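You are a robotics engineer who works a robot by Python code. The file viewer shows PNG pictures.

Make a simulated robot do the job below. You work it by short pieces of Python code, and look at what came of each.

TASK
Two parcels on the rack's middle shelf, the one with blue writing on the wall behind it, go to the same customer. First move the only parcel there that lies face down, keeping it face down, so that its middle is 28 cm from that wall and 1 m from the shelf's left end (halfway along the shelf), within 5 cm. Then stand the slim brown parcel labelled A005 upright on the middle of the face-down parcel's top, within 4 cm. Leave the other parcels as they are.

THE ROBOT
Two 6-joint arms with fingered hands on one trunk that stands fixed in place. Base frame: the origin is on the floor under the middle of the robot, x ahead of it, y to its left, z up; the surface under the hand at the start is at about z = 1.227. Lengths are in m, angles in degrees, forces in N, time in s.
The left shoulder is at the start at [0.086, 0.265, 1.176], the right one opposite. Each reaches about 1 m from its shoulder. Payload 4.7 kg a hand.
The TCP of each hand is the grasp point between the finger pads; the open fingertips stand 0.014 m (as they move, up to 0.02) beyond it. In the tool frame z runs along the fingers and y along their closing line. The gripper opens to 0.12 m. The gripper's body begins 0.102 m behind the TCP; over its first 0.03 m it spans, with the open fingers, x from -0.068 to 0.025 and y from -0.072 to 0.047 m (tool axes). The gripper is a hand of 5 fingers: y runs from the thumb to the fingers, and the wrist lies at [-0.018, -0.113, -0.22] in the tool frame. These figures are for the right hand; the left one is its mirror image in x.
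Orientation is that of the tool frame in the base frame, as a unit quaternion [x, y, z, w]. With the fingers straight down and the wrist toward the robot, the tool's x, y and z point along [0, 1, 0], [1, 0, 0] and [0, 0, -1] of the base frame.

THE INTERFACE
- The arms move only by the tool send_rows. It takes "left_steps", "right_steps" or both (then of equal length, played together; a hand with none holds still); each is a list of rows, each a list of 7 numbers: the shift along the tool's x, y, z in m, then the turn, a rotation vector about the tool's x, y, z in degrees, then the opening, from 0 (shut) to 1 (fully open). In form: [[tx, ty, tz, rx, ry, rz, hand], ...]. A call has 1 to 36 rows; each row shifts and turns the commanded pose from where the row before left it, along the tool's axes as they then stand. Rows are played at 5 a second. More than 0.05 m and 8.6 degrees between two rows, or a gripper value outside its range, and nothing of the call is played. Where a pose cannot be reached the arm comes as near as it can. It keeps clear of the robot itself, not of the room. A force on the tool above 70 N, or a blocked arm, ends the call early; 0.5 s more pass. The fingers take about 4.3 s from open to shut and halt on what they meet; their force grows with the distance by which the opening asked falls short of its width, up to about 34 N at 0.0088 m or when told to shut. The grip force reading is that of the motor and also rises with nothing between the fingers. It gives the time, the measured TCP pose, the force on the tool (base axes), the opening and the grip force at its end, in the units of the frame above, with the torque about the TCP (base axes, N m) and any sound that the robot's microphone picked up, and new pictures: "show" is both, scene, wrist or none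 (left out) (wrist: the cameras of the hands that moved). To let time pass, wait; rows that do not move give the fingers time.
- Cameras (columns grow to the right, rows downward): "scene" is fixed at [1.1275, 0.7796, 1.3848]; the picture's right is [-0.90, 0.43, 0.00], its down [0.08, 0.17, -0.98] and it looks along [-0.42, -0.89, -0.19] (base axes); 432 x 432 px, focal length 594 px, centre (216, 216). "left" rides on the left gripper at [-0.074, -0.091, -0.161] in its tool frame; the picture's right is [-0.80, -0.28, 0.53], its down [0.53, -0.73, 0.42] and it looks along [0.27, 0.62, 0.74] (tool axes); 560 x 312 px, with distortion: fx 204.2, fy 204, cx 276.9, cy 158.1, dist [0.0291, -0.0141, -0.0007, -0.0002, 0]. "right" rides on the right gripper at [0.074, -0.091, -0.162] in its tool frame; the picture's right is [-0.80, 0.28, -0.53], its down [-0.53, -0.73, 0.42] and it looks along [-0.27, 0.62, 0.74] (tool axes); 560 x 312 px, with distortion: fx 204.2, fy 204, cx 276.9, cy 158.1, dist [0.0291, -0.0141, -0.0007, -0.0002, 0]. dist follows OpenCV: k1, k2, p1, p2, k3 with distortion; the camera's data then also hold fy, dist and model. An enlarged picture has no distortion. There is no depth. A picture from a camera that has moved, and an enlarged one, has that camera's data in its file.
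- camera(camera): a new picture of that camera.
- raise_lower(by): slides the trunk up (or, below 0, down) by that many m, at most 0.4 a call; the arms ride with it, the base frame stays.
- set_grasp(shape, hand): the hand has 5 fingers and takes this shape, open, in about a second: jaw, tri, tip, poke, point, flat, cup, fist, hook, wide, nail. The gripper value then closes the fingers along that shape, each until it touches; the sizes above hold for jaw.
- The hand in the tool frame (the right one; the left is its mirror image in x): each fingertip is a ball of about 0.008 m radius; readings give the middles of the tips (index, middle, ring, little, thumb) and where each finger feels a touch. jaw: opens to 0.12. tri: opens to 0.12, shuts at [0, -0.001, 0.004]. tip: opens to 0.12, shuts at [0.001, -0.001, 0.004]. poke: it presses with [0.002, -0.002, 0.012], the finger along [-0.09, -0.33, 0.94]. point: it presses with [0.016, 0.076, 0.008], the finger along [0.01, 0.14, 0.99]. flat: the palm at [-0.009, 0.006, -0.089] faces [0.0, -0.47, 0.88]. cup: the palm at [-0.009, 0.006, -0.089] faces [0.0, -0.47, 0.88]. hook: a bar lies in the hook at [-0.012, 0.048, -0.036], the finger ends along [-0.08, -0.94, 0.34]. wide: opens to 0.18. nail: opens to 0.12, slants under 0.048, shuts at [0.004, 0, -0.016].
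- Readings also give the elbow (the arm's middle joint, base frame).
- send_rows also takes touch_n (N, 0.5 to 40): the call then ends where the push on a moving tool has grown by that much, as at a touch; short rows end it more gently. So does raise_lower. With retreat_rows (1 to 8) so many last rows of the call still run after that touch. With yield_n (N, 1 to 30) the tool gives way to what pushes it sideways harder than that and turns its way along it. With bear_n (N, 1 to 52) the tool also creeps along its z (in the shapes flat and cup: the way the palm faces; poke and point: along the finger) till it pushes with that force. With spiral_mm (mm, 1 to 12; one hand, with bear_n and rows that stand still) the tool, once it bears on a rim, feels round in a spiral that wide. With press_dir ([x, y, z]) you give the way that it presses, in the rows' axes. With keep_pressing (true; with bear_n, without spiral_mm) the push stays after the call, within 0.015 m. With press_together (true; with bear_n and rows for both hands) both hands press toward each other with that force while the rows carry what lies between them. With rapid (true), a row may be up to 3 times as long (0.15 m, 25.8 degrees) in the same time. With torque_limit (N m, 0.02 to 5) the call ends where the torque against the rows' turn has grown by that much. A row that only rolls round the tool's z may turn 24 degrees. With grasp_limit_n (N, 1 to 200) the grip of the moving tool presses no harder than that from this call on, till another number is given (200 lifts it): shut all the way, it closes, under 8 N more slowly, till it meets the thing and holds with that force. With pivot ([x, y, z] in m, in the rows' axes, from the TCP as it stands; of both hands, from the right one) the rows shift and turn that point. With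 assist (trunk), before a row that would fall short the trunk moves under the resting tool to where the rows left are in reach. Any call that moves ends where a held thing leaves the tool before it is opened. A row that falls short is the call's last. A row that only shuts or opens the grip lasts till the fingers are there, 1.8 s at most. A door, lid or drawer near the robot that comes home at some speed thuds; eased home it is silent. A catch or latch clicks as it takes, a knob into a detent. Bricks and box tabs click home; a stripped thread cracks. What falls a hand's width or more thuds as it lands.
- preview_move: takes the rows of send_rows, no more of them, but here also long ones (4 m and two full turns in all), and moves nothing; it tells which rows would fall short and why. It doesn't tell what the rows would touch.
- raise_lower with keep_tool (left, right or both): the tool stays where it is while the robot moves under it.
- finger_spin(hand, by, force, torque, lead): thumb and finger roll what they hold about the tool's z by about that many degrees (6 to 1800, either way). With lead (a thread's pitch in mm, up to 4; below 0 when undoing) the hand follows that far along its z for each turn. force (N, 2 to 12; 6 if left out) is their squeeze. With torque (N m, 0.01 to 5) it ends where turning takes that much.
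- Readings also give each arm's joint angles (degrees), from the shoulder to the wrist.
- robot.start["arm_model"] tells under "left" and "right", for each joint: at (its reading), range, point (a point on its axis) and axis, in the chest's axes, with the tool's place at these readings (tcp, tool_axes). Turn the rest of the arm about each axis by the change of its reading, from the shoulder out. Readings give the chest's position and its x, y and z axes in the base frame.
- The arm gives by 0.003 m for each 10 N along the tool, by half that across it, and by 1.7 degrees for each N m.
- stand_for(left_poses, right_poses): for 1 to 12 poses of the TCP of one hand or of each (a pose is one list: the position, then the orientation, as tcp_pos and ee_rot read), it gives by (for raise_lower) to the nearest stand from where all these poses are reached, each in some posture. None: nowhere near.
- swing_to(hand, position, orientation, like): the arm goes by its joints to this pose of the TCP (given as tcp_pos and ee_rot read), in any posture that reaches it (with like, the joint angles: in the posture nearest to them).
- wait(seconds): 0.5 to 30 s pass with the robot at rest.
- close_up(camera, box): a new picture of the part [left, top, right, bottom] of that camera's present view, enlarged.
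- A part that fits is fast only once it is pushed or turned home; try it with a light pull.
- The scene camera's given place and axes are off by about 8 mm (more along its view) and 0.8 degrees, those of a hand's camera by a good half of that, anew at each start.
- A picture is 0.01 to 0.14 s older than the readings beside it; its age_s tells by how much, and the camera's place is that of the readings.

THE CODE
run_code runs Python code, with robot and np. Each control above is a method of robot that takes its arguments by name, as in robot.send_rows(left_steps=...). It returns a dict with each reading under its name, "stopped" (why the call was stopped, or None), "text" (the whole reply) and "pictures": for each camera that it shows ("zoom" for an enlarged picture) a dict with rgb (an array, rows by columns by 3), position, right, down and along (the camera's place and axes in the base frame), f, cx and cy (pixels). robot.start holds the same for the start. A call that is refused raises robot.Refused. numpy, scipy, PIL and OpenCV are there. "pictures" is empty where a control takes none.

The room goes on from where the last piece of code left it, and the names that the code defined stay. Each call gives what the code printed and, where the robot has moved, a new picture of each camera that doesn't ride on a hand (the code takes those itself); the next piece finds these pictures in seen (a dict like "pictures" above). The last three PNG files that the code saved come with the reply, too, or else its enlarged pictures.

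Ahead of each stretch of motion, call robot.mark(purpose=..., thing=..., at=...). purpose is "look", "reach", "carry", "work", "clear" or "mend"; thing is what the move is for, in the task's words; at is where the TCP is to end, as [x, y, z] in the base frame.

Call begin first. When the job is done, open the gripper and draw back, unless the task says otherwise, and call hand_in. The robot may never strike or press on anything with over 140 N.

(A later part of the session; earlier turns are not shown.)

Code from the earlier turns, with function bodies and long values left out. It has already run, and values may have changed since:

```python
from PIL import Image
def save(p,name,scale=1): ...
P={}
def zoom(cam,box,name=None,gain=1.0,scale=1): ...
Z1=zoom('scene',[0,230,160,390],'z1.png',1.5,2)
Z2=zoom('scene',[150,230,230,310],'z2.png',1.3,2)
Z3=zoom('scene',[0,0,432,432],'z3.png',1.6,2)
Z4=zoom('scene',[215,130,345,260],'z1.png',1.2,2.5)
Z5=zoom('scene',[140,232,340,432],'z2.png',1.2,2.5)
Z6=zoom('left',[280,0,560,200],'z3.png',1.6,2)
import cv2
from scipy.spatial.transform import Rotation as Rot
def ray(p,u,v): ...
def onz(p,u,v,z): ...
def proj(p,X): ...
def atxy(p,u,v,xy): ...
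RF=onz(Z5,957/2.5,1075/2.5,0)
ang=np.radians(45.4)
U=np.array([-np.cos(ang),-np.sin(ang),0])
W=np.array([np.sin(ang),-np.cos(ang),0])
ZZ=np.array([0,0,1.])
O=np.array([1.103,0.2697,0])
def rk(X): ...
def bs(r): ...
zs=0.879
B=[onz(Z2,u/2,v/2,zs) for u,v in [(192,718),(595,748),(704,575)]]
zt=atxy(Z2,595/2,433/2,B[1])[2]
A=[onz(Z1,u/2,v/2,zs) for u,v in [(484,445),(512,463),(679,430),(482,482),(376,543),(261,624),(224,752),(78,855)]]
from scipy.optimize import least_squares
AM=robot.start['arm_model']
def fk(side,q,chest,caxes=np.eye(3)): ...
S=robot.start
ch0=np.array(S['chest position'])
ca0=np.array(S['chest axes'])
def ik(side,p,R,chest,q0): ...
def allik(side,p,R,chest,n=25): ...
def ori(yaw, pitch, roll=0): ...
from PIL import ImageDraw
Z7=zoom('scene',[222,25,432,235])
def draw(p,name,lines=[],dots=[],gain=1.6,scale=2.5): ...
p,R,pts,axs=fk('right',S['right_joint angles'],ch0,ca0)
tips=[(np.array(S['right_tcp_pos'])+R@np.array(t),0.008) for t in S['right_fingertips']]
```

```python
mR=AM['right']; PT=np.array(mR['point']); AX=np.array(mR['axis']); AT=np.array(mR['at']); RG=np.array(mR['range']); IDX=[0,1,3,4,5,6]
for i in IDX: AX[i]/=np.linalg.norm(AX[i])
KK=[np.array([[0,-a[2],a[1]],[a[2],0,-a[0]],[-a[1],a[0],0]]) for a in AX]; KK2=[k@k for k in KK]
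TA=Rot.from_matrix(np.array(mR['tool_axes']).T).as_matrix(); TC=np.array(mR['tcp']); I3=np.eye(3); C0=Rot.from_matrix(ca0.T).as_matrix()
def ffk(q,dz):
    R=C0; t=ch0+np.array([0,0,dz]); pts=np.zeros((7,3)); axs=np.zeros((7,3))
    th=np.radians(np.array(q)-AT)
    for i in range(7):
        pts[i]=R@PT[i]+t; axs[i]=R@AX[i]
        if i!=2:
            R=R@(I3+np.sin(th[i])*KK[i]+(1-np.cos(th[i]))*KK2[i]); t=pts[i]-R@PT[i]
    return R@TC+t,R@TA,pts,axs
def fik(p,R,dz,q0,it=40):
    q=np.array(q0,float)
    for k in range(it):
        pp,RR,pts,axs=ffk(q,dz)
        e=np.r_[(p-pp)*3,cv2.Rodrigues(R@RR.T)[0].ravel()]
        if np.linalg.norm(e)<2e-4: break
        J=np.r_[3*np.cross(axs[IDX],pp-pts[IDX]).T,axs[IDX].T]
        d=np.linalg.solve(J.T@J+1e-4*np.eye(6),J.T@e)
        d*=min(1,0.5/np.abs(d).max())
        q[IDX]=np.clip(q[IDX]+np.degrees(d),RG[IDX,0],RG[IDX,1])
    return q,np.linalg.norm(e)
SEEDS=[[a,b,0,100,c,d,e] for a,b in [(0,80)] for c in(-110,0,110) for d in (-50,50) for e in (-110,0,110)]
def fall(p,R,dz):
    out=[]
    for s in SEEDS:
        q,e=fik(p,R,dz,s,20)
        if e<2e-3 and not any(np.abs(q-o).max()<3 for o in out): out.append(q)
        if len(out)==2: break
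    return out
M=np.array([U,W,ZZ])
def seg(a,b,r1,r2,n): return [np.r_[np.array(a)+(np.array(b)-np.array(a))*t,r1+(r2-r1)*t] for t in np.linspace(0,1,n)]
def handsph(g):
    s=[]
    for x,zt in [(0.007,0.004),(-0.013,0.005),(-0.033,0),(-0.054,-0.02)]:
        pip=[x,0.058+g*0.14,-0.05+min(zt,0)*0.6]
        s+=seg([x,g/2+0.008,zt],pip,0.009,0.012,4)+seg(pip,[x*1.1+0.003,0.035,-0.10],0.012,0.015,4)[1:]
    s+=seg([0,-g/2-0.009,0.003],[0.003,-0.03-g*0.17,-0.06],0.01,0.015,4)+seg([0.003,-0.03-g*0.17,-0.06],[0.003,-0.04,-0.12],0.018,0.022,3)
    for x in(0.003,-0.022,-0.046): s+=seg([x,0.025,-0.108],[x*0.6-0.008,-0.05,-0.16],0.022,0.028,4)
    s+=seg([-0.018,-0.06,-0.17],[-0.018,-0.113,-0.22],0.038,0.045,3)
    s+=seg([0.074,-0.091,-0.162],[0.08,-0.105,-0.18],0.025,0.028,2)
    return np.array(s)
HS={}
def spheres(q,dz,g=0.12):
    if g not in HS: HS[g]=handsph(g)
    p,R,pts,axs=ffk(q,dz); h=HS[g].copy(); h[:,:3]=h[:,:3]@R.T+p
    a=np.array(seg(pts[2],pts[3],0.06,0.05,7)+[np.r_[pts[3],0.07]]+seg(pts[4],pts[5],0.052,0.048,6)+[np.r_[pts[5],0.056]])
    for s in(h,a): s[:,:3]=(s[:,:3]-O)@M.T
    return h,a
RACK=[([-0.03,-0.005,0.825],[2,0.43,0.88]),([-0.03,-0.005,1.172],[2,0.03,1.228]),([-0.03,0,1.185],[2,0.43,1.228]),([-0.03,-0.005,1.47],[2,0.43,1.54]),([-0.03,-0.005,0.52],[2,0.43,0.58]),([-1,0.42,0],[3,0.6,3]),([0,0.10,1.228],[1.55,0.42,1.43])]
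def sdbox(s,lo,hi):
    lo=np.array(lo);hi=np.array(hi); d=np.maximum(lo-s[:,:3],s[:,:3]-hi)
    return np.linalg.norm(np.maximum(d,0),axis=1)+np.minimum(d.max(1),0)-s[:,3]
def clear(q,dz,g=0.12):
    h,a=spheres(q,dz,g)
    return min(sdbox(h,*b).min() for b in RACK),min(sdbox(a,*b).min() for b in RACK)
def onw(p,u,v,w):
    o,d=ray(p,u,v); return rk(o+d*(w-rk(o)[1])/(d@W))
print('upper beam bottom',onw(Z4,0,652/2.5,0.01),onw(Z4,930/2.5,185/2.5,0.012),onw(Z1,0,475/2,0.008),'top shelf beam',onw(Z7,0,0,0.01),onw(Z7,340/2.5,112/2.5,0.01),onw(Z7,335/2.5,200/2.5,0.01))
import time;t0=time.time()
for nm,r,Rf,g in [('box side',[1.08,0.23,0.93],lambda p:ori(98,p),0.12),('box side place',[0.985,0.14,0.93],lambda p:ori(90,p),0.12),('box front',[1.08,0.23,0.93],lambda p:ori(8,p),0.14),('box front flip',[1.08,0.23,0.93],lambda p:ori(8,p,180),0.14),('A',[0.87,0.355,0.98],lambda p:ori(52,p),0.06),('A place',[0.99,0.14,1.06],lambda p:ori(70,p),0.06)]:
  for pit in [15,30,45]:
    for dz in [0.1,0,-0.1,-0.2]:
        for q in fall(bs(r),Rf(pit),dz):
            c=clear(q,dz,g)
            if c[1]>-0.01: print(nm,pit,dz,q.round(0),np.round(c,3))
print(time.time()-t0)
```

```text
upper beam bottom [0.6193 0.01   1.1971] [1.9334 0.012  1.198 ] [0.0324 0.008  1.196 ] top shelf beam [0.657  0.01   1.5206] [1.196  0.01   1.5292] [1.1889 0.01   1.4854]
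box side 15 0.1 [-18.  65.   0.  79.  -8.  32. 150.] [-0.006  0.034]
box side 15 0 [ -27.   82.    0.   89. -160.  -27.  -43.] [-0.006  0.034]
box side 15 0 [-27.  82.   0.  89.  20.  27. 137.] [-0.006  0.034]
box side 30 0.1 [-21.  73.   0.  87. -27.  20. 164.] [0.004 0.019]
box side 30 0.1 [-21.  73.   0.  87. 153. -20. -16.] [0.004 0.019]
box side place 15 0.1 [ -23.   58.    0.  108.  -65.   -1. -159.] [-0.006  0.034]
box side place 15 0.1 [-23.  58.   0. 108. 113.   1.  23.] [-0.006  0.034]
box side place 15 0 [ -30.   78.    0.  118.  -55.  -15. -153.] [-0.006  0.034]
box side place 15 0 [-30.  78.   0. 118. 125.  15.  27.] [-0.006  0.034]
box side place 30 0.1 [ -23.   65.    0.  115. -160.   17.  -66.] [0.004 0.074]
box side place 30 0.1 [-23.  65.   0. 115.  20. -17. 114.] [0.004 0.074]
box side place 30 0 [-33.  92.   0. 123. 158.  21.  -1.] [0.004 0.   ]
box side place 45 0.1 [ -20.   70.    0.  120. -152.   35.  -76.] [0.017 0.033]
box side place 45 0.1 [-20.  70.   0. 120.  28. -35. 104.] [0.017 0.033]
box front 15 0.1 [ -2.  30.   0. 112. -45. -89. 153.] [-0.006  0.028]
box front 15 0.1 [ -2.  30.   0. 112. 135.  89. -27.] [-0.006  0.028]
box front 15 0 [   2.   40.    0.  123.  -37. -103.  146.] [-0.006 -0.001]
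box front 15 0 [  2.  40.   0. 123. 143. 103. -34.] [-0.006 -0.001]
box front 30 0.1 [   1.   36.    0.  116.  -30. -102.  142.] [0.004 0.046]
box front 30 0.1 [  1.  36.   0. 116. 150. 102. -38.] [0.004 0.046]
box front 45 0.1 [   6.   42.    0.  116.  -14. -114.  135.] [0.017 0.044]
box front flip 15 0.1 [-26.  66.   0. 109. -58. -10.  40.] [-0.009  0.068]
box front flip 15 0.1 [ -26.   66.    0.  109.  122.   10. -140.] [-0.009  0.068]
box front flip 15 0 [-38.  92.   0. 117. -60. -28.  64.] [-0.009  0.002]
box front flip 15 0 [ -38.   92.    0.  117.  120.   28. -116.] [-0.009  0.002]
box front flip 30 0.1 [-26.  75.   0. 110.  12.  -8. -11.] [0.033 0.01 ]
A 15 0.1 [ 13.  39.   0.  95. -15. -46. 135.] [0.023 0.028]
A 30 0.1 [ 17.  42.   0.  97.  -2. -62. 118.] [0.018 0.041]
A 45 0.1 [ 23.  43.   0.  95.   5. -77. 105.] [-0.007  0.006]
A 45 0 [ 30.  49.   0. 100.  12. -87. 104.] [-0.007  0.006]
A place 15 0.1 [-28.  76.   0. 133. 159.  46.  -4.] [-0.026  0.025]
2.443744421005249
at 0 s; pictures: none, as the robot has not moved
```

```python
Z8=zoom('scene',[272,35,352,115],'z1.png',2.2,2.5)
Z9=zoom('scene',[70,250,142,322],'z2.png',2.0,2.5)
Z10=zoom('right',[280,0,560,160],'z3.png',2.2,2)
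for u,v in [(300,45),(0,50),(490,98),(232,103),(575,126),(382,127)]: print(rk(onz(Z3,u/2,v/2,1.495)))
```

```text
z1.png (432, 432, 3) {'position': array([1.1275, 0.7796, 1.3848]), 'right': array([-0.9035,  0.4285,  0.    ]), 'down': array([ 0.0801,  0.1688, -0.9824]), 'along': array([-0.4209, -0.8876, -0.1869]), 'f': 3204.7, 'cx': -302.4, 'cy': 977.4, 'age_s': 0.091}
z2.png (432, 432, 3) {'position': array([1.1275, 0.7796, 1.3848]), 'right': array([-0.9035,  0.4285,  0.    ]), 'down': array([ 0.0801,  0.1688, -0.9824]), 'along': array([-0.4209, -0.8876, -0.1869]), 'f': 3560.7, 'cx': 876.0, 'cy': -204.0, 'age_s': 0.091}
z3.png (312, 560, 3) {'position': array([ 0.3192, -0.3536,  1.4283]), 'right': array([ 0.2805, -0.8039,  0.5245]), 'down': array([-0.7337, -0.5318, -0.4228]), 'along': array([ 0.6188, -0.2661, -0.739 ]), 'f': 389.8, 'cx': 2.8, 'cy': 307.6, 'age_s': 0.091}
[0.4033 0.03   1.495 ]
[0.3568 0.2451 1.495 ]
[0.8423 0.0222 1.495 ]
[0.8082 0.3043 1.495 ]
[1.3015 0.0342 1.495 ]
[1.2325 0.297  1.495 ]
at 0 s; pictures: z1.png, z2.png, z3.png
```

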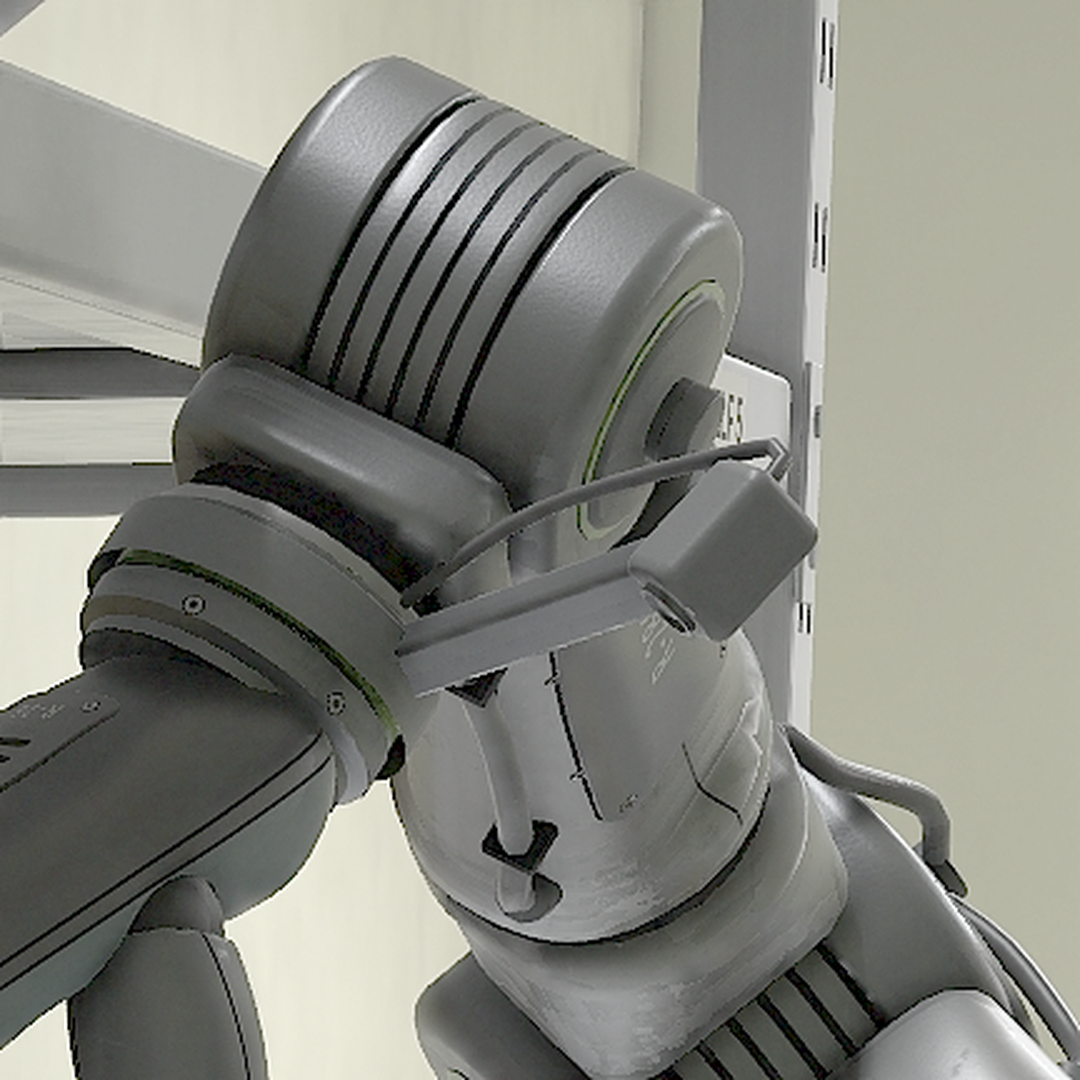

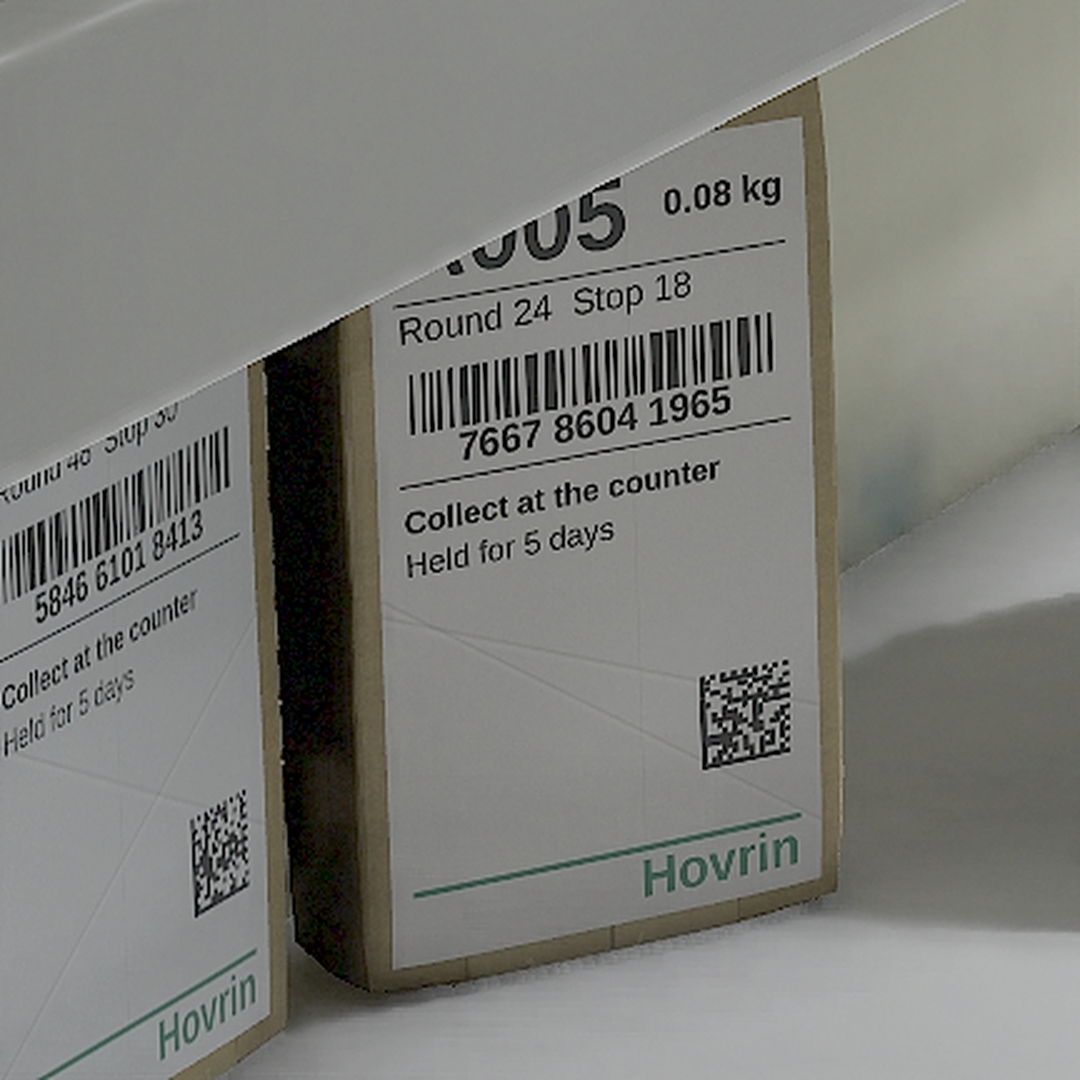

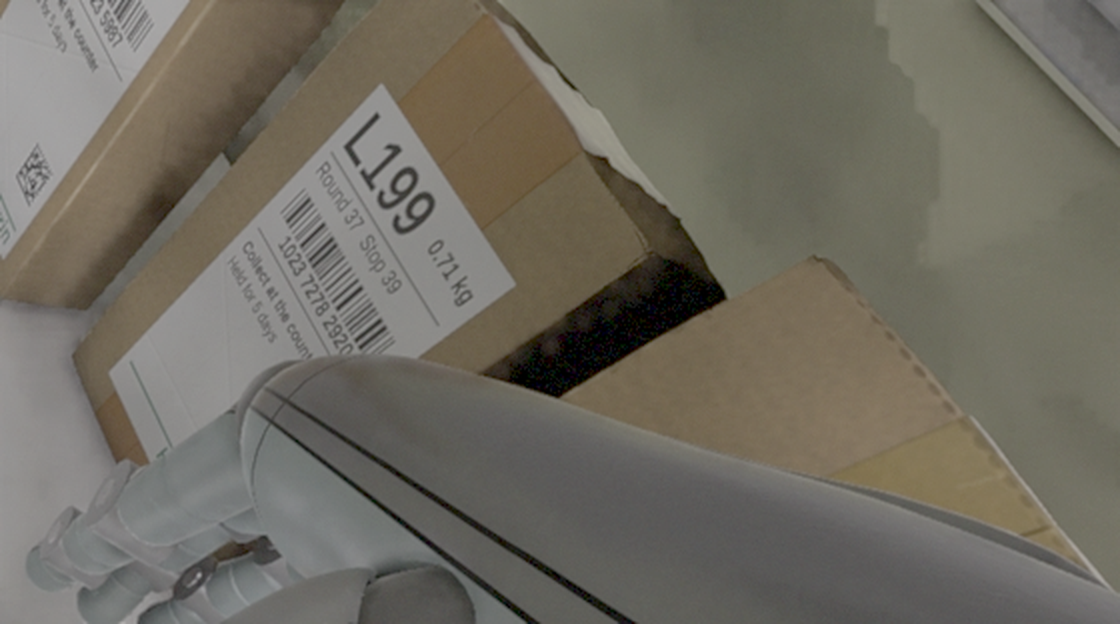

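```python
def handsph(g):
    s=[]
    for x,zt in [(0.007,0.004),(-0.013,0.005),(-0.033,0),(-0.054,-0.02)]:
        pip=[x,0.05+g*0.2,-0.05+min(zt,0)*0.6]
        s+=seg([x,g/2+0.008,zt],pip,0.009,0.012,4)+seg(pip,[x*1.1+0.003,0.035,-0.10],0.012,0.015,4)[1:]
    s+=seg([0,-g/2-0.009,0.003],[0.003,-0.035-g*0.17,-0.06],0.01,0.015,4)+seg([0.003,-0.035-g*0.17,-0.06],[0.003,-0.04,-0.12],0.018,0.02,3)
    for x in(0.003,-0.022,-0.046): s+=seg([x,0.025,-0.108],[x*0.5-0.009,-0.05,-0.15],0.022,0.026,4)
    s+=seg([-0.018,-0.068,-0.161],[-0.018,-0.113,-0.22],0.036,0.042,3)
    s+=[np.array([0.078,-0.1,-0.172,0.021]),np.array([0.045,-0.088,-0.17,0.015])]
    return np.array(s)
HS={}
def spheres(q,dz,g=0.12):
    g=round(g,2)
    if g not in HS: HS[g]=handsph(g)
    p,R,pts,axs=ffk(q,dz); h=HS[g].copy(); h[:,:3]=h[:,:3]@R.T+p
    a=np.array(seg(pts[2],pts[3],0.055,0.048,7)+[np.r_[pts[3],0.07]]+seg(pts[4],pts[5],0.045,0.043,6)+[np.r_[pts[5],0.051]])
    for s in(h,a): s[:,:3]=(s[:,:3]-O)@M.T
    return h,a
RACK=[([-0.03,-0.005,0.84],[2,0.43,0.88]),([-0.03,-0.005,1.188],[2,0.03,1.228]),([-0.03,0,1.195],[2,0.43,1.228]),([-0.03,-0.005,1.485],[2,0.43,1.535]),([-0.03,-0.005,0.535],[2,0.43,0.58]),([-1,0.42,0],[3,0.6,3]),([0,0.08,1.228],[1.55,0.42,1.43])]
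NB=([0.915,0.089,0.88],[1.056,0.191,0.959])
Ac=np.array([0.856,0.367,0]); Aax=np.array([0.78,-0.62,0])
for h in [0.09,0.11]:
  for pit in [15,20,25,30]:
    for dz in [0.1,0.15,0.2,0.25]:
        q,e=fik(bs(Ac+0.012*Aax+[0,0,0.879+h]),ori(52,pit),dz,[13,39,0,95,-15,-46,135])
        hh,aa=spheres(q,dz,0.06)
        s=f'{h} {pit} {dz} pick {q[IDX].round(0)} e{e:.2f} {np.round(clear(q,dz,0.06),3)} box {min(sdbox(hh,*NB).min(),sdbox(aa,*NB).min()):.3f} |'
        for yaw in [35,50]:
            a=np.radians(yaw)
            q2,e=fik(bs(np.array([0.985+0.012*np.sin(a),0.14-0.012*np.cos(a),0.959+h+0.005])),ori(yaw,pit),dz,q)
            s+=f' y{yaw} {q2[IDX].round(0)} e{e:.2f} {np.round(clear(q2,dz,0.04),3)}'
        print(s)
```

```text
0.09 15 0.1 pick [ 13.  38.  92. -17. -44. 135.] e0.00 [0.018 0.028] box -0.015 | y35 [ -6.  34. 143. -30. -90. 133.] e0.00 [0.023 0.092] y50 [-16.  53. 142. -18. -74. 149.] e0.00 [0.015 0.079]
0.09 15 0.15 pick [ 12.  35.  86. -23. -38. 139.] e0.00 [0.018 0.05 ] box -0.005 | y35 [-10.  28. 137. -35. -79. 135.] e0.00 [0.023 0.092] y50 [-18.  44. 136. -23. -65. 146.] e0.00 [0.015 0.079]
0.09 15 0.2 pick [ 12.  32.  79. -31. -32. 146.] e0.00 [0.018 0.076] box -0.001 | y35 [-13.  23. 131. -40. -70. 138.] e0.00 [0.023 0.092] y50 [-20.  37. 130. -28. -56. 145.] e0.00 [0.015 0.079]
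0.09 15 0.25 pick [ 13.  29.  70. -44. -26. 157.] e0.00 [0.018 0.078] box -0.001 | y35 [-15.  19. 124. -45. -61. 143.] e0.00 [0.023 0.092] y50 [-20.  31. 123. -34. -48. 147.] e0.00 [0.015 0.079]
0.09 20 0.1 pick [ 14.  39.  94. -11. -50. 129.] e0.00 [0.018 0.037] box -0.001 | y35 [ -3.  37. 144. -25. -97. 130.] e0.01 [0.01  0.077] y50 [-14.  56. 143. -12. -79. 146.] e0.00 [0.005 0.064]
0.09 20 0.15 pick [ 13.  36.  88. -16. -43. 131.] e0.00 [0.018 0.06 ] box 0.009 | y35 [ -8.  30. 139. -30. -86. 131.] e0.00 [0.012 0.078] y50 [-16.  47. 138. -17. -71. 142.] e0.00 [0.005 0.064]
0.09 20 0.2 pick [ 13.  32.  81. -23. -37. 136.] e0.00 [0.018 0.085] box 0.015 | y35 [-11.  25. 133. -35. -76. 133.] e0.00 [0.012 0.078] y50 [-18.  39. 132. -23. -62. 140.] e0.00 [0.005 0.064]
0.09 20 0.25 pick [ 13.  30.  73. -32. -30. 143.] e0.00 [0.018 0.096] box 0.015 | y35 [-14.  21. 126. -39. -67. 137.] e0.00 [0.012 0.078] y50 [-20.  33. 125. -28. -54. 140.] e0.00 [0.005 0.064]
0.09 25 0.1 pick [ 16.  40.  94.  -6. -55. 123.] e0.00 [0.017 0.037] box 0.007 | y35 [  -1.   40.  144.  -20. -103.  127.] e0.03 [-0.005  0.061] y50 [-12.  59. 144.  -6. -85. 144.] e0.01 [-0.004  0.049]
0.09 25 0.15 pick [ 14.  37.  89. -11. -48. 125.] e0.00 [0.017 0.071] box 0.021 | y35 [ -6.  33. 140. -26. -93. 127.] e0.00 [0.002 0.064] y50 [-15.  49. 140. -12. -77. 139.] e0.00 [-0.003  0.05 ]
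0.09 25 0.2 pick [ 14.  33.  83. -16. -42. 127.] e0.00 [0.017 0.094] box 0.029 | y35 [-10.  27. 135. -30. -83. 128.] e0.00 [0.002 0.064] y50 [-17.  41. 134. -17. -68. 135.] e0.00 [-0.003  0.05 ]
0.09 25 0.25 pick [ 14.  30.  75. -23. -35. 132.] e0.00 [0.017 0.089] box 0.029 | y35 [-12.  22. 128. -35. -73. 131.] e0.00 [0.002 0.064] y50 [-18.  35. 128. -22. -60. 134.] e0.00 [-0.003  0.05 ]
0.09 30 0.1 pick [ 17.  41.  95.  -3. -60. 118.] e0.00 [0.017 0.038] box 0.017 | y35 [   2.   42.  144.  -15. -110.  125.] e0.04 [-0.018  0.045] y50 [ -9.  62. 144.   1. -89. 142.] e0.02 [-0.016  0.034]
0.09 30 0.15 pick [ 16.  37.  90.  -7. -54. 119.] e0.00 [0.017 0.074] box 0.031 | y35 [ -3.  35. 141. -21. -99. 124.] e0.00 [-0.009  0.05 ] y50 [-12.  52. 141.  -7. -82. 136.] e0.00 [-0.011  0.036]
0.09 30 0.2 pick [ 15.  34.  84. -11. -47. 121.] e0.00 [0.017 0.08 ] box 0.043 | y35 [ -7.  29. 136. -26. -89. 125.] e0.00 [-0.009  0.05 ] y50 [-15.  43. 135. -12. -74. 132.] e0.00 [-0.011  0.036]
0.09 30 0.25 pick [ 15.  31.  77. -17. -40. 124.] e0.00 [0.017 0.08 ] box 0.043 | y35 [-10.  24. 130. -30. -80. 126.] e0.00 [-0.009  0.05 ] y50 [-17.  37. 129. -17. -66. 129.] e0.00 [-0.011  0.036]
0.11 15 0.1 pick [ 14.  39.  94. -14. -47. 134.] e0.00 [0.018 0.038] box 0.001 | y35 [ -4.  37. 144. -28. -94. 133.] e0.03 [0.015 0.078] y50 [-15.  57. 144. -15. -78. 151.] e0.00 [0.012 0.065]
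0.11 15 0.15 pick [ 13.  36.  89. -20. -41. 137.] e0.00 [0.018 0.061] box 0.010 | y35 [ -8.  31. 140. -33. -83. 134.] e0.00 [0.021 0.08 ] y50 [-17.  47. 139. -21. -69. 147.] e0.00 [0.012 0.065]
0.11 15 0.2 pick [ 12.  33.  82. -28. -34. 143.] e0.00 [0.018 0.085] box 0.019 | y35 [-12.  25. 134. -38. -73. 137.] e0.00 [0.021 0.08 ] y50 [-19.  40. 133. -26. -60. 145.] e0.00 [0.012 0.065]
0.11 15 0.25 pick [ 13.  30.  74. -38. -28. 152.] e0.00 [0.018 0.098] box 0.019 | y35 [-14.  21. 127. -43. -65. 141.] e0.00 [0.021 0.08 ] y50 [-20.  33. 126. -32. -51. 146.] e0.00 [0.012 0.065]
0.11 20 0.1 pick [ 15.  41.  96.  -9. -52. 128.] e0.00 [0.018 0.038] box 0.010 | y35 [  -1.   40.  144.  -23. -101.  130.] e0.06 [-0.001  0.062] y50 [-13.  60. 144.  -9. -82. 149.] e0.03 [-0.001  0.049]
0.11 20 0.15 pick [ 14.  37.  90. -14. -46. 130.] e0.00 [0.018 0.072] box 0.024 | y35 [ -6.  33. 141. -28. -90. 130.] e0.00 [0.012 0.067] y50 [-16.  50. 140. -15. -74. 143.] e0.00 [0.005 0.052]
0.11 20 0.2 pick [ 13.  34.  84. -20. -39. 134.] e0.00 [0.018 0.094] box 0.034 | y35 [-10.  27. 136. -33. -80. 132.] e0.00 [0.012 0.067] y50 [-18.  42. 135. -21. -66. 141.] e0.00 [0.005 0.052]
0.11 20 0.25 pick [ 13.  31.  77. -28. -33. 139.] e0.00 [0.018 0.091] box 0.034 | y35 [-13.  22. 129. -38. -71. 135.] e0.00 [0.012 0.067] y50 [-19.  35. 128. -26. -57. 140.] e0.00 [0.005 0.052]
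0.11 25 0.1 pick [ 16.  41.  96.  -5. -57. 122.] e0.00 [0.017 0.04 ] box 0.020 | y35 [   2.   43.  144.  -18. -108.  128.] e0.08 [-0.015  0.046] y50 [-11.  64. 144.  -3. -87. 147.] e0.05 [-0.014  0.034]
0.11 25 0.15 pick [ 15.  38.  91.  -9. -51. 124.] e0.00 [0.017 0.075] box 0.033 | y35 [ -4.  35. 142. -24. -97. 127.] e0.00 [0.002 0.055] y50 [-14.  53. 141. -10. -80. 141.] e0.00 [-0.003  0.04 ]
0.11 25 0.2 pick [ 14.  35.  86. -14. -44. 126.] e0.00 [0.017 0.078] box 0.048 | y35 [ -8.  29. 137. -29. -87. 128.] e0.00 [0.002 0.055] y50 [-16.  44. 136. -15. -72. 136.] e0.00 [-0.003  0.04 ]
0.11 25 0.25 pick [ 14.  32.  78. -20. -38. 130.] e0.00 [0.017 0.078] box 0.048 | y35 [-11.  24. 131. -33. -77. 130.] e0.00 [0.002 0.055] y50 [-18.  37. 130. -20. -63. 135.] e0.00 [-0.003  0.04 ]
0.11 30 0.1 pick [ 18.  42.  96.  -1. -62. 117.] e0.00 [0.017 0.042] box 0.031 | y35 [   5.   45.  144.  -12. -114.  127.] e0.08 [-0.027  0.032] y50 [ -8.  66. 144.   4. -91. 146.] e0.06 [-0.025  0.02 ]
0.11 30 0.15 pick [ 16.  39.  92.  -5. -56. 118.] e0.00 [0.017 0.06 ] box 0.044 | y35 [  -1.   38.  143.  -19. -104.  124.] e0.00 [-0.009  0.044] y50 [-11.  55. 142.  -4. -85. 138.] e0.00 [-0.011  0.029]
0.11 30 0.2 pick [ 15.  35.  87. -10. -50. 120.] e0.00 [0.017 0.06 ] box 0.058 | y35 [ -6.  31. 138. -24. -93. 124.] e0.00 [-0.009  0.044] y50 [-14.  47. 137. -10. -78. 133.] e0.00 [-0.011  0.029]
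0.11 30 0.25 pick [ 15.  32.  80. -15. -43. 123.] e0.00 [0.017 0.06 ] box 0.061 | y35 [ -9.  26. 132. -29. -83. 126.] e0.00 [-0.009  0.044] y50 [-16.  39. 132. -15. -69. 130.] e0.00 [-0.011  0.029]
at 0 s; pictures: none, as the robot has not moved
```

```python
def cl3(q,dz,g,obs):
    hh,aa=spheres(q,dz,g); return np.round(list(clear(q,dz,g))+[min(min(sdbox(hh,*b).min(),sdbox(aa,*b).min()) for b in obs)],3)
for h in [0.07]:
  for pit in [10,15,20]:
    for dz in [0,0.05,0.1,0.15]:
        sols=fall(bs(Ac+0.012*Aax+[0,0,0.879+h]),ori(52,pit,180),dz)
        for q in sols:
          s=f'{h} {pit} {dz} pick {q[IDX].round(0)} {cl3(q,dz,0.06,[NB])} |'
          for yaw in [35,52,70]:
            a=np.radians(yaw)
            q2,e=fik(bs(np.array([0.985+0.012*np.sin(a),0.14-0.012*np.cos(a),0.959+h+0.01])),ori(yaw,pit,180),dz,q)
            s+=f' y{yaw} {q2[IDX].round(0)} e{e:.2f} {np.round(clear(q2,dz,0.04),3)}'
          print(s)
print()
for pit in [20,25,30]:
    for dz in [0.05,0.1,0.15,0.2]:
        for q in fall(bs([1.08,0.225,0.91]),ori(8,pit,180),dz):
            q2,e=fik(bs([0.985,0.135,0.92]),ori(0,pit,180),dz,q)
            print(pit,dz,q[IDX].round(0),np.round(clear(q,dz,0.14),3),q2[IDX].round(0),round(e,2),np.round(clear(q2,dz,0.14),3))
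```

```text
0.07 10 0 pick [ 26.  57.  59. -50.  65.  17.] [0.001 0.037 0.061] | y35 [-32.  97. 128.  84.  22. -88.] e0.21 [ 0.052 -0.012] y52 [-25.  93. 114.  45.  24. -53.] e0.25 [ 0.058 -0.006] y70 [-28. 101.  97.  14.  64. -21.] e0.00 [ 0.058 -0.049]
0.07 10 0 pick [  26.   57.   59.  130.  -65. -163.] [0.001 0.037 0.061] | y35 [-32.  97. 128.  85.  23. -88.] e0.21 [ 0.052 -0.013] y52 [ -41.  112.  110.  164.  -16. -171.] e0.94 [-0.026 -0.052] y70 [ -40.  112.   96.  164.  -52. -172.] e0.69 [-0.007 -0.052]
0.07 10 0.05 pick [ 26.  54.  53. -51.  67.  11.] [0.001 0.052 0.06 ] | y35 [-33.  91. 124.  76.  20. -85.] e0.05 [ 0.069 -0.007] y52 [-51. 113. 109.  55.  55. -60.] e0.01 [ 0.06  -0.051] y70 [-19.  87.  95.  -3.  62. -10.] e0.00 [ 0.058 -0.02 ]
0.07 10 0.05 pick [  26.   54.   53.  129.  -67. -169.] [0.001 0.052 0.06 ] | y35 [-66. 131. 123.  95.  69. -90.] e0.05 [ 0.065 -0.053] y52 [ -45.  107.  109.  164.  -16. -172.] e0.99 [-0.017 -0.048] y70 [ -25.   92.   96.  164.  -59. -172.] e0.50 [ 0.05  -0.051]
0.07 10 0.1 pick [ 27.  50.  46. -51.  70.   4.] [0.001 0.052 0.059] | y35 [-35.  87. 121.  60.  21. -74.] e0.00 [ 0.051 -0.011] y52 [-29.  85. 108.  11.  38. -27.] e0.00 [ 0.058 -0.029] y70 [-15.  78.  92. -14.  64.  -5.] e0.00 [ 0.058 -0.005]
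0.07 10 0.15 pick [ 30.  47.  34. -52.  74.  -4.] [0.001 0.023 0.059] | y35 [-29.  73. 117.  20.  14. -42.] e0.00 [0.051 0.017] y52 [-24.  74. 104.  -8.  39. -14.] e0.00 [ 0.058 -0.008] y70 [-12.  70.  88. -23.  67.  -4.] e0.00 [0.058 0.001]
0.07 15 0 pick [ 27.  58.  59. -55.  66.  24.] [0.017 0.045 0.063] | y35 [-24.  92. 128.  95.   8. -96.] e0.20 [0.062 0.   ] y52 [-54. 125. 113.  85.  54. -81.] e0.30 [ 0.059 -0.052] y70 [-36. 110.  96.  23.  66. -26.] e0.00 [ 0.04  -0.053]
0.07 15 0 pick [  27.   58.   59.  125.  -66. -156.] [0.017 0.045 0.063] | y35 [-50. 124. 127.  94.  49. -85.] e0.25 [ 0.061 -0.053] y52 [ -37.  111.  109.  164.  -26. -172.] e0.56 [-0.01  -0.061] y70 [ -45.  119.   95.  164.  -52. -172.] e0.68 [-0.014 -0.059]
0.07 15 0.05 pick [ 27.  55.  54. -55.  67.  18.] [0.017 0.048 0.063] | y35 [-47. 109. 125.  85.  38. -85.] e0.16 [ 0.058 -0.044] y52 [-65. 131. 109.  79.  67. -75.] e0.11 [ 0.073 -0.057] y70 [-19.  90.  96.  -5.  61.  -5.] e0.00 [ 0.04 -0.04]
0.07 15 0.05 pick [  27.   55.   54.  125.  -67. -162.] [0.017 0.048 0.063] | y35 [-47. 108. 125.  85.  37. -85.] e0.16 [ 0.058 -0.044] y52 [ -45.  111.  107.  164.  -14. -172.] e0.87 [-0.004 -0.06 ] y70 [ -23.   93.   96.  164.  -60. -172.] e0.36 [ 0.035 -0.055]
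0.07 15 0.1 pick [ 27.  51.  47. -56.  69.  11.] [0.017 0.048 0.063] | y35 [-37.  93. 121.  67.  21. -74.] e0.00 [ 0.033 -0.036] y52 [-31.  90. 108.  12.  36. -23.] e0.00 [ 0.04  -0.054] y70 [-15.  80.  93. -17.  63.  -0.] e0.00 [ 0.04  -0.023]
0.07 15 0.1 pick [  27.   51.   47.  124.  -70. -169.] [0.017 0.048 0.063] | y35 [ -33.   88.  122.  164.   -3. -172.] e0.33 [ 0.038 -0.022] y52 [ -53.  112.  107.  164.  -27. -172.] e0.97 [ 0.001 -0.055] y70 [ -15.   80.   93.  163.  -63. -172.] e0.15 [ 0.039 -0.023]
0.07 15 0.15 pick [ 30.  48.  37. -56.  73.   3.] [0.017 0.019 0.063] | y35 [-30.  77. 118.  19.  12. -35.] e0.00 [ 0.033 -0.006] y52 [-24.  77. 105. -11.  37.  -8.] e0.00 [ 0.04  -0.029] y70 [-12.  72.  90. -25.  66.   2.] e0.00 [ 0.04  -0.015]
0.07 20 0 pick [ 29.  58.  59. -60.  68.  30.] [0.018 0.044 0.067] | y35 [-33. 104. 128.  86.  19. -79.] e0.30 [ 0.069 -0.034] y52 [-33. 104. 115.  63.  21. -66.] e0.46 [ 0.073 -0.055] y70 [-43. 119.  96.  31.  66. -30.] e0.03 [ 0.03  -0.056]
0.07 20 0 pick [  29.   58.   59.  120.  -68. -150.] [0.018 0.044 0.067] | y35 [-42. 122. 124.  95.  34. -85.] e0.29 [ 0.05  -0.052] y52 [ -30.  108.  107.  164.  -18. -169.] e0.65 [ 0.038 -0.06 ] y70 [ -23.  103.   96.  164.  -56. -172.] e0.46 [ 0.017 -0.057]
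0.07 20 0.05 pick [ 28.  55.  55. -60.  69.  25.] [0.018 0.044 0.067] | y35 [-50. 120. 124.  98.  43. -88.] e0.15 [ 0.038 -0.051] y52 [-45. 114. 111.  59.  43. -54.] e0.24 [ 0.033 -0.051] y70 [-19.  92.  96.  -7.  60.  -0.] e0.00 [ 0.022 -0.052]
0.07 20 0.05 pick [  28.   55.   55.  120.  -69. -155.] [0.018 0.044 0.067] | y35 [-39. 104. 125.  84.  25. -80.] e0.16 [ 0.046 -0.042] y52 [ -40.  110.  107.  164.  -24. -171.] e0.80 [ 0.017 -0.054] y70 [ -21.   93.   96.  164.  -60. -172.] e0.23 [ 0.02  -0.059]
0.07 20 0.1 pick [ 29.  52.  48. -61.  70.  18.] [0.018 0.044 0.067] | y35 [-41. 101. 122.  74.  25. -73.] e0.00 [ 0.015 -0.047] y52 [-32.  94. 109.  12.  35. -18.] e0.00 [ 0.022 -0.052] y70 [-14.  82.  94. -19.  62.   6.] e0.00 [ 0.022 -0.039]
0.07 20 0.1 pick [  29.   52.   48.  119.  -70. -162.] [0.018 0.044 0.067] | y35 [ -34.   93.  121.  164.   -4. -172.] e0.33 [ 0.021 -0.045] y52 [ -41.  105.  108.  164.  -22. -172.] e0.79 [ 0.006 -0.056] y70 [ -14.   82.   94.  161.  -62. -172.] e0.04 [ 0.022 -0.039]
0.07 20 0.15 pick [ 30.  49.  39. -61.  73.  10.] [0.018 0.014 0.067] | y35 [-30.  80. 119.  14.  10. -25.] e0.00 [ 0.015 -0.026] y52 [-24.  80. 106. -14.  36.  -0.] e0.00 [ 0.022 -0.048] y70 [-12.  74.  91. -28.  65.   8.] e0.00 [ 0.022 -0.03 ]
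0.07 20 0.15 pick [  30.   49.   39.  119.  -73. -170.] [0.018 0.014 0.067] | y35 [ -30.   80.  119.  164.   -8. -172.] e0.12 [ 0.015 -0.026] y52 [ -24.   80.  106.  164.  -35. -172.] e0.12 [ 0.022 -0.049] y70 [ -12.   74.   91.  152.  -65. -172.] e0.01 [ 0.022 -0.03 ]

20 0.05 [-29.  76. 113. -43. -13.  38.] [-0.005  0.071] [-17.  52. 134.  -1. -45. -23.] 0.0 [0.023 0.095]
20 0.05 [ -29.   76.  113.  137.   13. -142.] [-0.005  0.071] [ -18.   54.  134.  164.   41. -172.] 0.38 [0.031 0.094]
20 0.1 [-26.  66. 108. -32.  -7.  18.] [-0.005  0.071] [-18.  44. 129.  -2. -38. -31.] 0.0 [0.023 0.095]
20 0.1 [ -26.   66.  108.  148.    7. -162.] [-0.005  0.071] [ -19.   45.  129.  164.   35. -172.] 0.48 [0.016 0.095]
20 0.15 [-23.  57. 102.  -9.  -2. -13.] [-0.005  0.071] [-19.  38. 122.  -3. -31. -36.] 0.0 [0.023 0.095]
20 0.2 [-20.  51.  96. -39.   4.  11.] [-0.005  0.071] [-19.  32. 115.  -3. -23. -41.] 0.0 [0.023 0.095]
20 0.2 [ -20.   51.   96.  141.   -4. -170.] [-0.005  0.071] [ -19.   33.  116.  164.   21. -172.] 0.65 [-0.002  0.098]
25 0.05 [-30.  80. 113. -31. -12.  33.] [0.011 0.05 ] [-16.  56. 135.   5. -47. -21.] 0.0 [0.023 0.105]
25 0.05 [ -30.   80.  113.  148.   12. -147.] [0.011 0.05 ] [ -18.   58.  135.  164.   43. -172.] 0.36 [0.045 0.108]
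25 0.1 [-26.  69. 109.  -3.  -7.  -5.] [0.011 0.078] [-17.  48. 130.   4. -41. -29.] 0.0 [0.023 0.107]
25 0.15 [-23.  60. 103.  38.  -5. -54.] [0.011 0.088] [-18.  41. 123.   4. -35. -36.] 0.0 [0.023 0.107]
25 0.15 [ -23.   60.  103. -142.    5.  126.] [0.011 0.088] [ -18.   41.  124. -164.   36.  144.] 0.25 [0.002 0.111]
25 0.2 [-20.  53.  97. -91.   6.  67.] [0.011 0.088] [ -18.   35.  117. -164.   29.  138.] 0.23 [0.005 0.11 ]
25 0.2 [ -20.   53.   97.   90.   -6. -113.] [0.011 0.088] [-18.  35. 117.   4. -28. -42.] 0.0 [0.023 0.107]
30 0.05 [-30.  83. 113. -18. -10.  26.] [0.013 0.025] [-15.  60. 135.  11. -49. -18.] 0.0 [0.023 0.097]
30 0.05 [ -30.   83.  113.  162.   10. -154.] [0.013 0.025] [ -18.   63.  136.  164.   44. -172.] 0.4 [0.055 0.097]
30 0.1 [-25.  71. 109.  22.  -9. -25.] [0.013 0.057] [-16.  51. 130.  10. -44. -27.] 0.0 [0.023 0.097]
30 0.1 [ -25.   71.  109. -157.    9.  155.] [0.013 0.057] [ -16.   51.  130. -164.   44.  153.] 0.12 [0.013 0.097]
30 0.15 [-22.  62. 104.  52.  -9. -63.] [0.013 0.071] [-17.  44. 124.  10. -39. -35.] 0.0 [0.023 0.097]
30 0.15 [ -22.   62.  104. -128.    9.  117.] [0.013 0.072] [ -17.   44.  124. -164.   39.  145.] 0.13 [0.014 0.097]
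30 0.2 [-20.  55.  97.  77. -10. -95.] [0.013 0.077] [-18.  38. 118.  10. -32. -42.] 0.0 [0.023 0.097]
30 0.2 [ -20.   55.   97. -103.   10.   85.] [0.013 0.077] [ -18.   38.  118. -164.   32.  138.] 0.11 [0.017 0.097]
at 0 s; pictures: none, as the robot has not moved
```

```python
DZ=0.2
qg=[1,36,0,116,-30,-102,142]
for nm,r,y,p_ in [('pick',[1.083,0.20,0.94],8,25),('place',[0.985,0.11,0.94],0,25),('place8',[0.989,0.11,0.94],8,25),('pre',[1.095,0.10,0.98],8,25),('out',[0.95,-0.05,1.0],10,20),('out2',[0.85,-0.1,1.02],20,20)]:
    q,e=fik(bs(r),ori(y,p_),DZ,qg); print(nm,q[IDX].round(0),round(e,3),np.round(clear(q,DZ,0.14),3),'elbow',ffk(q,DZ)[2][3],'wrist',ffk(q,DZ)[2][5])
qs=np.array(S['right_joint angles']); qpre,_=fik(bs([1.07,0.04,1.0]),ori(8,22),DZ,qg)
def selfc(q,dz):
    h,a=spheres(q,dz,0.12); s=np.r_[h,a[7:]]; X=s[:,:3]@M+O
    s2=np.c_[X,s[:,3]]
    return sdbox(s2,[-0.2,-0.17,0],[0.15,0.17,2]).min()
def evalpath(x,verbose=False):
    q1=np.zeros(7);q2=np.zeros(7);q1[IDX]=x[:6];q2[IDX]=x[6:]
    cost=0
    for q in(q1,q2): cost+=np.sum(np.maximum(0,RG[IDX,0]+8-q[IDX])+np.maximum(0,q[IDX]-RG[IDX,1]+6))*0.1
    cost+=0.1*max(0,35-q1[5])+0.1*max(0,q2[5]+40)
    segs=[(qs,q1,0,0,10),(q1,q1,0,DZ,3),(q1,q2,DZ,DZ,10),(q2,qpre,DZ,DZ,7)]
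    for k,(a,b,d0,d1,n) in enumerate(segs):
        Ps=[];Rs=[];cs=[];ss=[]
        for t in np.linspace(0,1,n):
            q=a+(b-a)*t; dz=d0+(d1-d0)*t; p,R,_,_=ffk(q,dz); Ps.append(p);Rs.append(R)
            c=min(clear(q,dz)); sc=selfc(q,dz); cs.append(c); ss.append(sc)
            need=[min(0.07,0.015+0.2*t),0.08,0.11,0.045][k]
            cost+=30*max(0,need-c)+30*max(0,0.05-sc)
        Ps=np.array(Ps); L=np.linalg.norm(np.diff(Ps,axis=0),axis=1).sum(); A_=sum(np.linalg.norm(cv2.Rodrigues(Rs[i].T@Rs[i+1])[0]) for i in range(n-1))
        cost+=L+0.1*A_+0.001*np.linalg.norm(b-a)
        dev=np.linalg.norm(Ps-np.linspace(Ps[0],Ps[-1],n),axis=1).max(); sink=min(Ps[0,2],Ps[-1,2])-Ps[:,2].min()
        if k==2: cost+=30*max(0,dev-0.12)+30*max(0,sink-0.02)
        if verbose:
            print(k,b[IDX].round(0),'L',round(L,2),'rot',round(np.degrees(A_)),'dev',round(dev,3),'sink',round(sink,3)); print('  clr',np.round(cs,2),'self',round(min(ss),2)); print('  ',[tuple(rk(p).round(2).tolist()) for p in Ps])
    return cost
def cem(f,x0,s0,it=25,n=40,seed=0):
    rs=np.random.RandomState(seed); m=x0.copy(); s=s0.copy(); best=(f(m),m.copy())
    for i in range(it):
        X=m+s*rs.randn(n,len(m)); X[0]=best[1]; c=np.array([f(x) for x in X]); o=np.argsort(c)[:n//5]
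        if c[o[0]]<best[0]: best=(c[o[0]],X[o[0]].copy())
        s=0.6*s+0.4*np.sqrt(((X[o]-m)**2).mean(0)); m=X[o].mean(0)
    return best
t0=time.time()
x0=np.array([45,50,125,-60,50,-70, 5,15,120,-50,-50,110.])
best=cem(evalpath,x0,np.ones(12)*15,it=25,n=35); print(best[0],time.time()-t0); evalpath(best[1],True)
```

```text
pick [ -5.  25. 108. -44. -87. 151.] 0.0 [0.011 0.087] elbow [ 0.0612 -0.448   0.9819] wrist [ 0.3863 -0.4272  1.017 ]
place [ -0.   2. 109. -67. -92. 145.] 0.0 [0.011 0.114] elbow [ 0.1026 -0.2857  0.9435] wrist [ 0.4218 -0.2826  1.017 ]
place8 [ -4.   4. 113. -63. -84. 142.] 0.0 [0.011 0.122] elbow [ 0.0691 -0.2964  0.943 ] wrist [ 0.3882 -0.2971  1.017 ]
pre [-14.  17. 126. -51. -91. 142.] 0.0 [0.051 0.124] elbow [-0.0074 -0.3937  0.9681] wrist [ 0.3067 -0.3656  1.057 ]
out [-22. -23. 128. -92. -54. 140.] 0.237 [0.1   0.242] elbow [-0.0295 -0.0972  0.9896] wrist [ 0.2777 -0.1984  1.0412]
out2 [ -33.  -23.  126. -121.  -21.  154.] 0.747 [0.102 0.266] elbow [-0.0908 -0.0899  1.0132] wrist [ 0.2154 -0.2057  1.0006]
22.961844506403757 15.903050899505615
0 [-46.   7. 144. -92.  40. -83.] L 0.51 rot 166 dev 0.164 sink 0.0
  clr [-0.02 -0.03 -0.08 -0.06  0.03  0.05  0.07  0.11  0.13  0.17] self 0.05
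   [(0.99, -0.01, 1.27), (0.94, -0.01, 1.18), (0.91, -0.04, 1.09), (0.89, -0.08, 1.02), (0.87, -0.13, 0.97), (0.86, -0.18, 0.93), (0.86, -0.21, 0.92), (0.86, -0.24, 0.92), (0.87, -0.24, 0.92), (0.89, -0.24, 0.91)]
1 [-46.   7. 144. -92.  40. -83.] L 0.2 rot 0 dev 0.0 sink 0.0
  clr [0.17 0.2  0.19] self 0.05
   [(0.89, -0.24, 0.91), (0.89, -0.24, 1.01), (0.89, -0.24, 1.11)]
2 [ -13.   29.  177. -110.  -48.  110.] L 0.53 rot 202 dev 0.118 sink 0.0
  clr [0.19 0.17 0.13 0.12 0.12 0.13 0.14 0.13 0.14 0.17] self 0.05
   [(0.89, -0.24, 1.11), (0.9, -0.19, 1.16), (0.91, -0.15, 1.21), (0.93, -0.13, 1.27), (0.96, -0.12, 1.32), (0.98, -0.12, 1.36), (1.01, -0.13, 1.41), (1.04, -0.16, 1.45), (1.08, -0.19, 1.48), (1.12, -0.22, 1.51)]
3 [-17.   3. 132. -63. -83. 137.] L 0.62 rot 95 dev 0.106 sink 0.0
  clr [ 0.17  0.12  0.07  0.05 -0.03  0.04  0.07] self 0.05
   [(1.12, -0.22, 1.51), (1.1, -0.14, 1.46), (1.09, -0.07, 1.4), (1.08, -0.01, 1.32), (1.08, 0.03, 1.22), (1.08, 0.05, 1.11), (1.07, 0.04, 1.0)]
at 0 s; pictures: none, as the robot has not moved
```

```python
RLO=np.array([b[0] for b in RACK]);RHI=np.array([b[1] for b in RACK])
def sdall(s,lo,hi):
    d=np.maximum(lo[None]-s[:,None,:3],s[:,None,:3]-hi[None])
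    return (np.linalg.norm(np.maximum(d,0),axis=2)+np.minimum(d.max(2),0)).min(1)-s[:,3]
def feat(q,dz):
    h,a=spheres(q,dz,0.12); s=np.r_[h,a]
    c=sdall(s,RLO,RHI)
    s2=np.r_[h,a[7:]]; s2[:,:3]=s2[:,:3]@M+O
    sc=sdbox(s2,[-0.2,-0.17,0],[0.15,0.17,2]).min()
    p,R,pts,_=ffk(q,dz)
    shd=(np.linalg.norm(s2[:len(h),:3]-pts[1],axis=1)-s2[:len(h),3]).min()-0.09
    return c[:len(h)].min(),c[len(h):].min(),min(sc,shd),p,R
def full(x): q=np.zeros(7); q[IDX]=x; return q
qpre,_=fik(bs([1.085,0.09,0.99]),ori(12,22),DZ,qg); print(qpre)
N1,N3=7,4
from functools import lru_cache
@lru_cache(maxsize=5000)
def cfeat(t,dz): return feat(full(np.array(t)),dz)
def build(x):
    X=x.reshape(-1,6); L=[]
    A_=[qs[IDX]]+list(X[:N1]); B_=list(X[N1:])+[qpre[IDX]]
    for i in range(N1):
        for t in(0,.5): L.append((A_[i]+(A_[i+1]-A_[i])*t,0,0))
    for t in(0,.5): L.append((A_[-1],DZ*t,1))
    for t in np.linspace(0,1,9)[:-1]: L.append((A_[-1]+(B_[0]-A_[-1])*t,DZ,2))
    for i in range(N3):
        for t in(0,.5): L.append((B_[i]+(B_[i+1]-B_[i])*t,DZ,3))
    L.append((B_[-1],DZ,3)); return L
def res(x,verbose=False):
    L=build(x); r=[]; F=[cfeat(tuple(q),dz) for q,dz,k in L]
    for i,((q,dz,k),f) in enumerate(zip(L,F)):
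        need=[min(0.07,0.008+0.015*i),0.08,0.10,0.05][k]
        r+=[12*max(0,need-f[0]),12*max(0,need-f[1]),12*max(0,0.05-f[2])]
        if i:
            r+=list(f[3]-F[i-1][3])+list(0.08*(f[4]-F[i-1][4]).ravel())+list(0.0015*(q-L[i-1][0]))
        if verbose: print(k,q.round(0),np.round(f[:3],3),rk(f[3]).round(2))
    X=x.reshape(-1,6)
    r+=list(0.05*np.maximum(0,30-X[:N1,4]))+list(0.05*np.maximum(0,X[N1:,4]+35))
    return np.array(r)
qa=np.array([-10,15,138,-85,50,-90.]); qb=np.array([-35,15,138,-65,-35,130.])
x0=np.r_[np.linspace(qs[IDX],qa,N1+1)[1:].ravel(),np.linspace(qb,qpre[IDX],N3+1)[:-1].ravel()]
lo=np.tile(RG[IDX,0]+8,N1+N3); hi=np.tile(RG[IDX,1]-5,N1+N3)
t0=time.time(); sol=least_squares(res,x0,bounds=(lo,hi),x_scale=20,diff_step=None,max_nfev=80); print(sol.cost,time.time()-t0); _=res(sol.x,True)
```

```text
[-16.4802  15.4029   0.     128.3189 -52.5241 -84.9979 142.3149]
1.1835989951139259 5.051445245742798
0 [  45.  114.  125.  -70.   84. -135.] [-0.015  0.02   0.21 ] [ 0.99 -0.01  1.27]
0 [  50.  119.  131.  -54.   87. -103.] [0.023 0.07  0.117] [ 0.99 -0.11  1.27]
0 [ 55. 124. 137. -37.  89. -72.] [0.09  0.102 0.067] [ 1.01 -0.19  1.26]
0 [ 34. 115. 133. -22.  86. -76.] [0.053 0.043 0.069] [ 0.99 -0.22  1.23]
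0 [ 13. 107. 129.  -6.  83. -81.] [0.027 0.017 0.051] [ 0.98 -0.21  1.23]
0 [  0.  84. 125.  -9.  90. -80.] [0.009 0.001 0.063] [ 1.   -0.18  1.16]
0 [-12.  60. 121. -12.  97. -79.] [0.045 0.036 0.078] [ 1.03 -0.18  1.08]
0 [-10.  65. 128. -33.  83. -81.] [0.093 0.069 0.099] [ 0.98 -0.22  1.03]
0 [ -7.  69. 135. -54.  69. -83.] [0.089 0.08  0.137] [ 0.93 -0.21  0.99]
0 [-11.  61. 136. -62.  66. -78.] [0.1   0.069 0.13 ] [ 0.91 -0.22  0.96]
0 [-14.  53. 137. -69.  64. -72.] [0.081 0.07  0.125] [ 0.89 -0.22  0.94]
0 [-11.  44. 137. -76.  71. -61.] [0.077 0.068 0.121] [ 0.87 -0.23  0.92]
0 [ -8.  35. 137. -83.  79. -50.] [0.076 0.07  0.123] [ 0.84 -0.24  0.91]
0 [-19.  20. 137. -91.  74. -47.] [0.069 0.1   0.091] [ 0.82 -0.26  0.88]
1 [-30.   5. 136. -99.  69. -45.] [0.123 0.172 0.056] [ 0.81 -0.27  0.85]
1 [-30.   5. 136. -99.  69. -45.] [0.129 0.183 0.056] [ 0.81 -0.27  0.95]
2 [-30.   5. 136. -99.  69. -45.] [0.183 0.21  0.056] [ 0.81 -0.27  1.05]
2 [-32.   6. 136. -96.  56. -25.] [0.168 0.221 0.055] [ 0.82 -0.21  1.05]
2 [-35.   6. 136. -94.  43.  -6.] [0.158 0.232 0.054] [ 0.84 -0.17  1.04]
2 [-37.   6. 136. -92.  30.  13.] [0.164 0.242 0.053] [ 0.88 -0.13  1.03]
2 [-40.   6. 136. -90.  17.  32.] [0.127 0.252 0.052] [ 0.92 -0.1   1.02]
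2 [-42.   7. 135. -87.   4.  51.] [0.103 0.259 0.05 ] [ 0.96 -0.08  1.01]
2 [-45.   7. 135. -85.  -9.  71.] [0.096 0.268 0.05 ] [ 1.01 -0.07  0.99]
2 [-48.   7. 135. -83. -22.  90.] [0.099 0.277 0.051] [ 1.06 -0.07  0.99]
3 [-50.   7. 135. -80. -35. 109.] [0.105 0.287 0.054] [ 1.12 -0.07  0.98]
3 [-47.   8. 133. -79. -35. 111.] [0.088 0.268 0.055] [ 1.1  -0.05  0.98]
3 [-43.   8. 131. -79. -35. 113.] [0.072 0.249 0.059] [ 1.09 -0.04  0.97]
3 [-39.   9. 131. -74. -43. 115.] [0.055 0.229 0.068] [ 1.08 -0.01  0.98]
3 [-34.   9. 130. -69. -51. 118.] [0.05  0.211 0.077] [1.08 0.02 0.98]
3 [-30.  10. 130. -65. -59. 124.] [0.059 0.196 0.09 ] [1.08 0.04 0.98]
3 [-25.  11. 129. -61. -67. 129.] [0.069 0.184 0.102] [1.08 0.05 0.98]
3 [-21.  13. 129. -57. -76. 136.] [0.067 0.165 0.121] [1.09 0.07 0.99]
3 [-16.  15. 128. -53. -85. 142.] [0.058 0.138 0.139] [1.09 0.09 0.99]
at 0 s; pictures: none, as the robot has not moved
```

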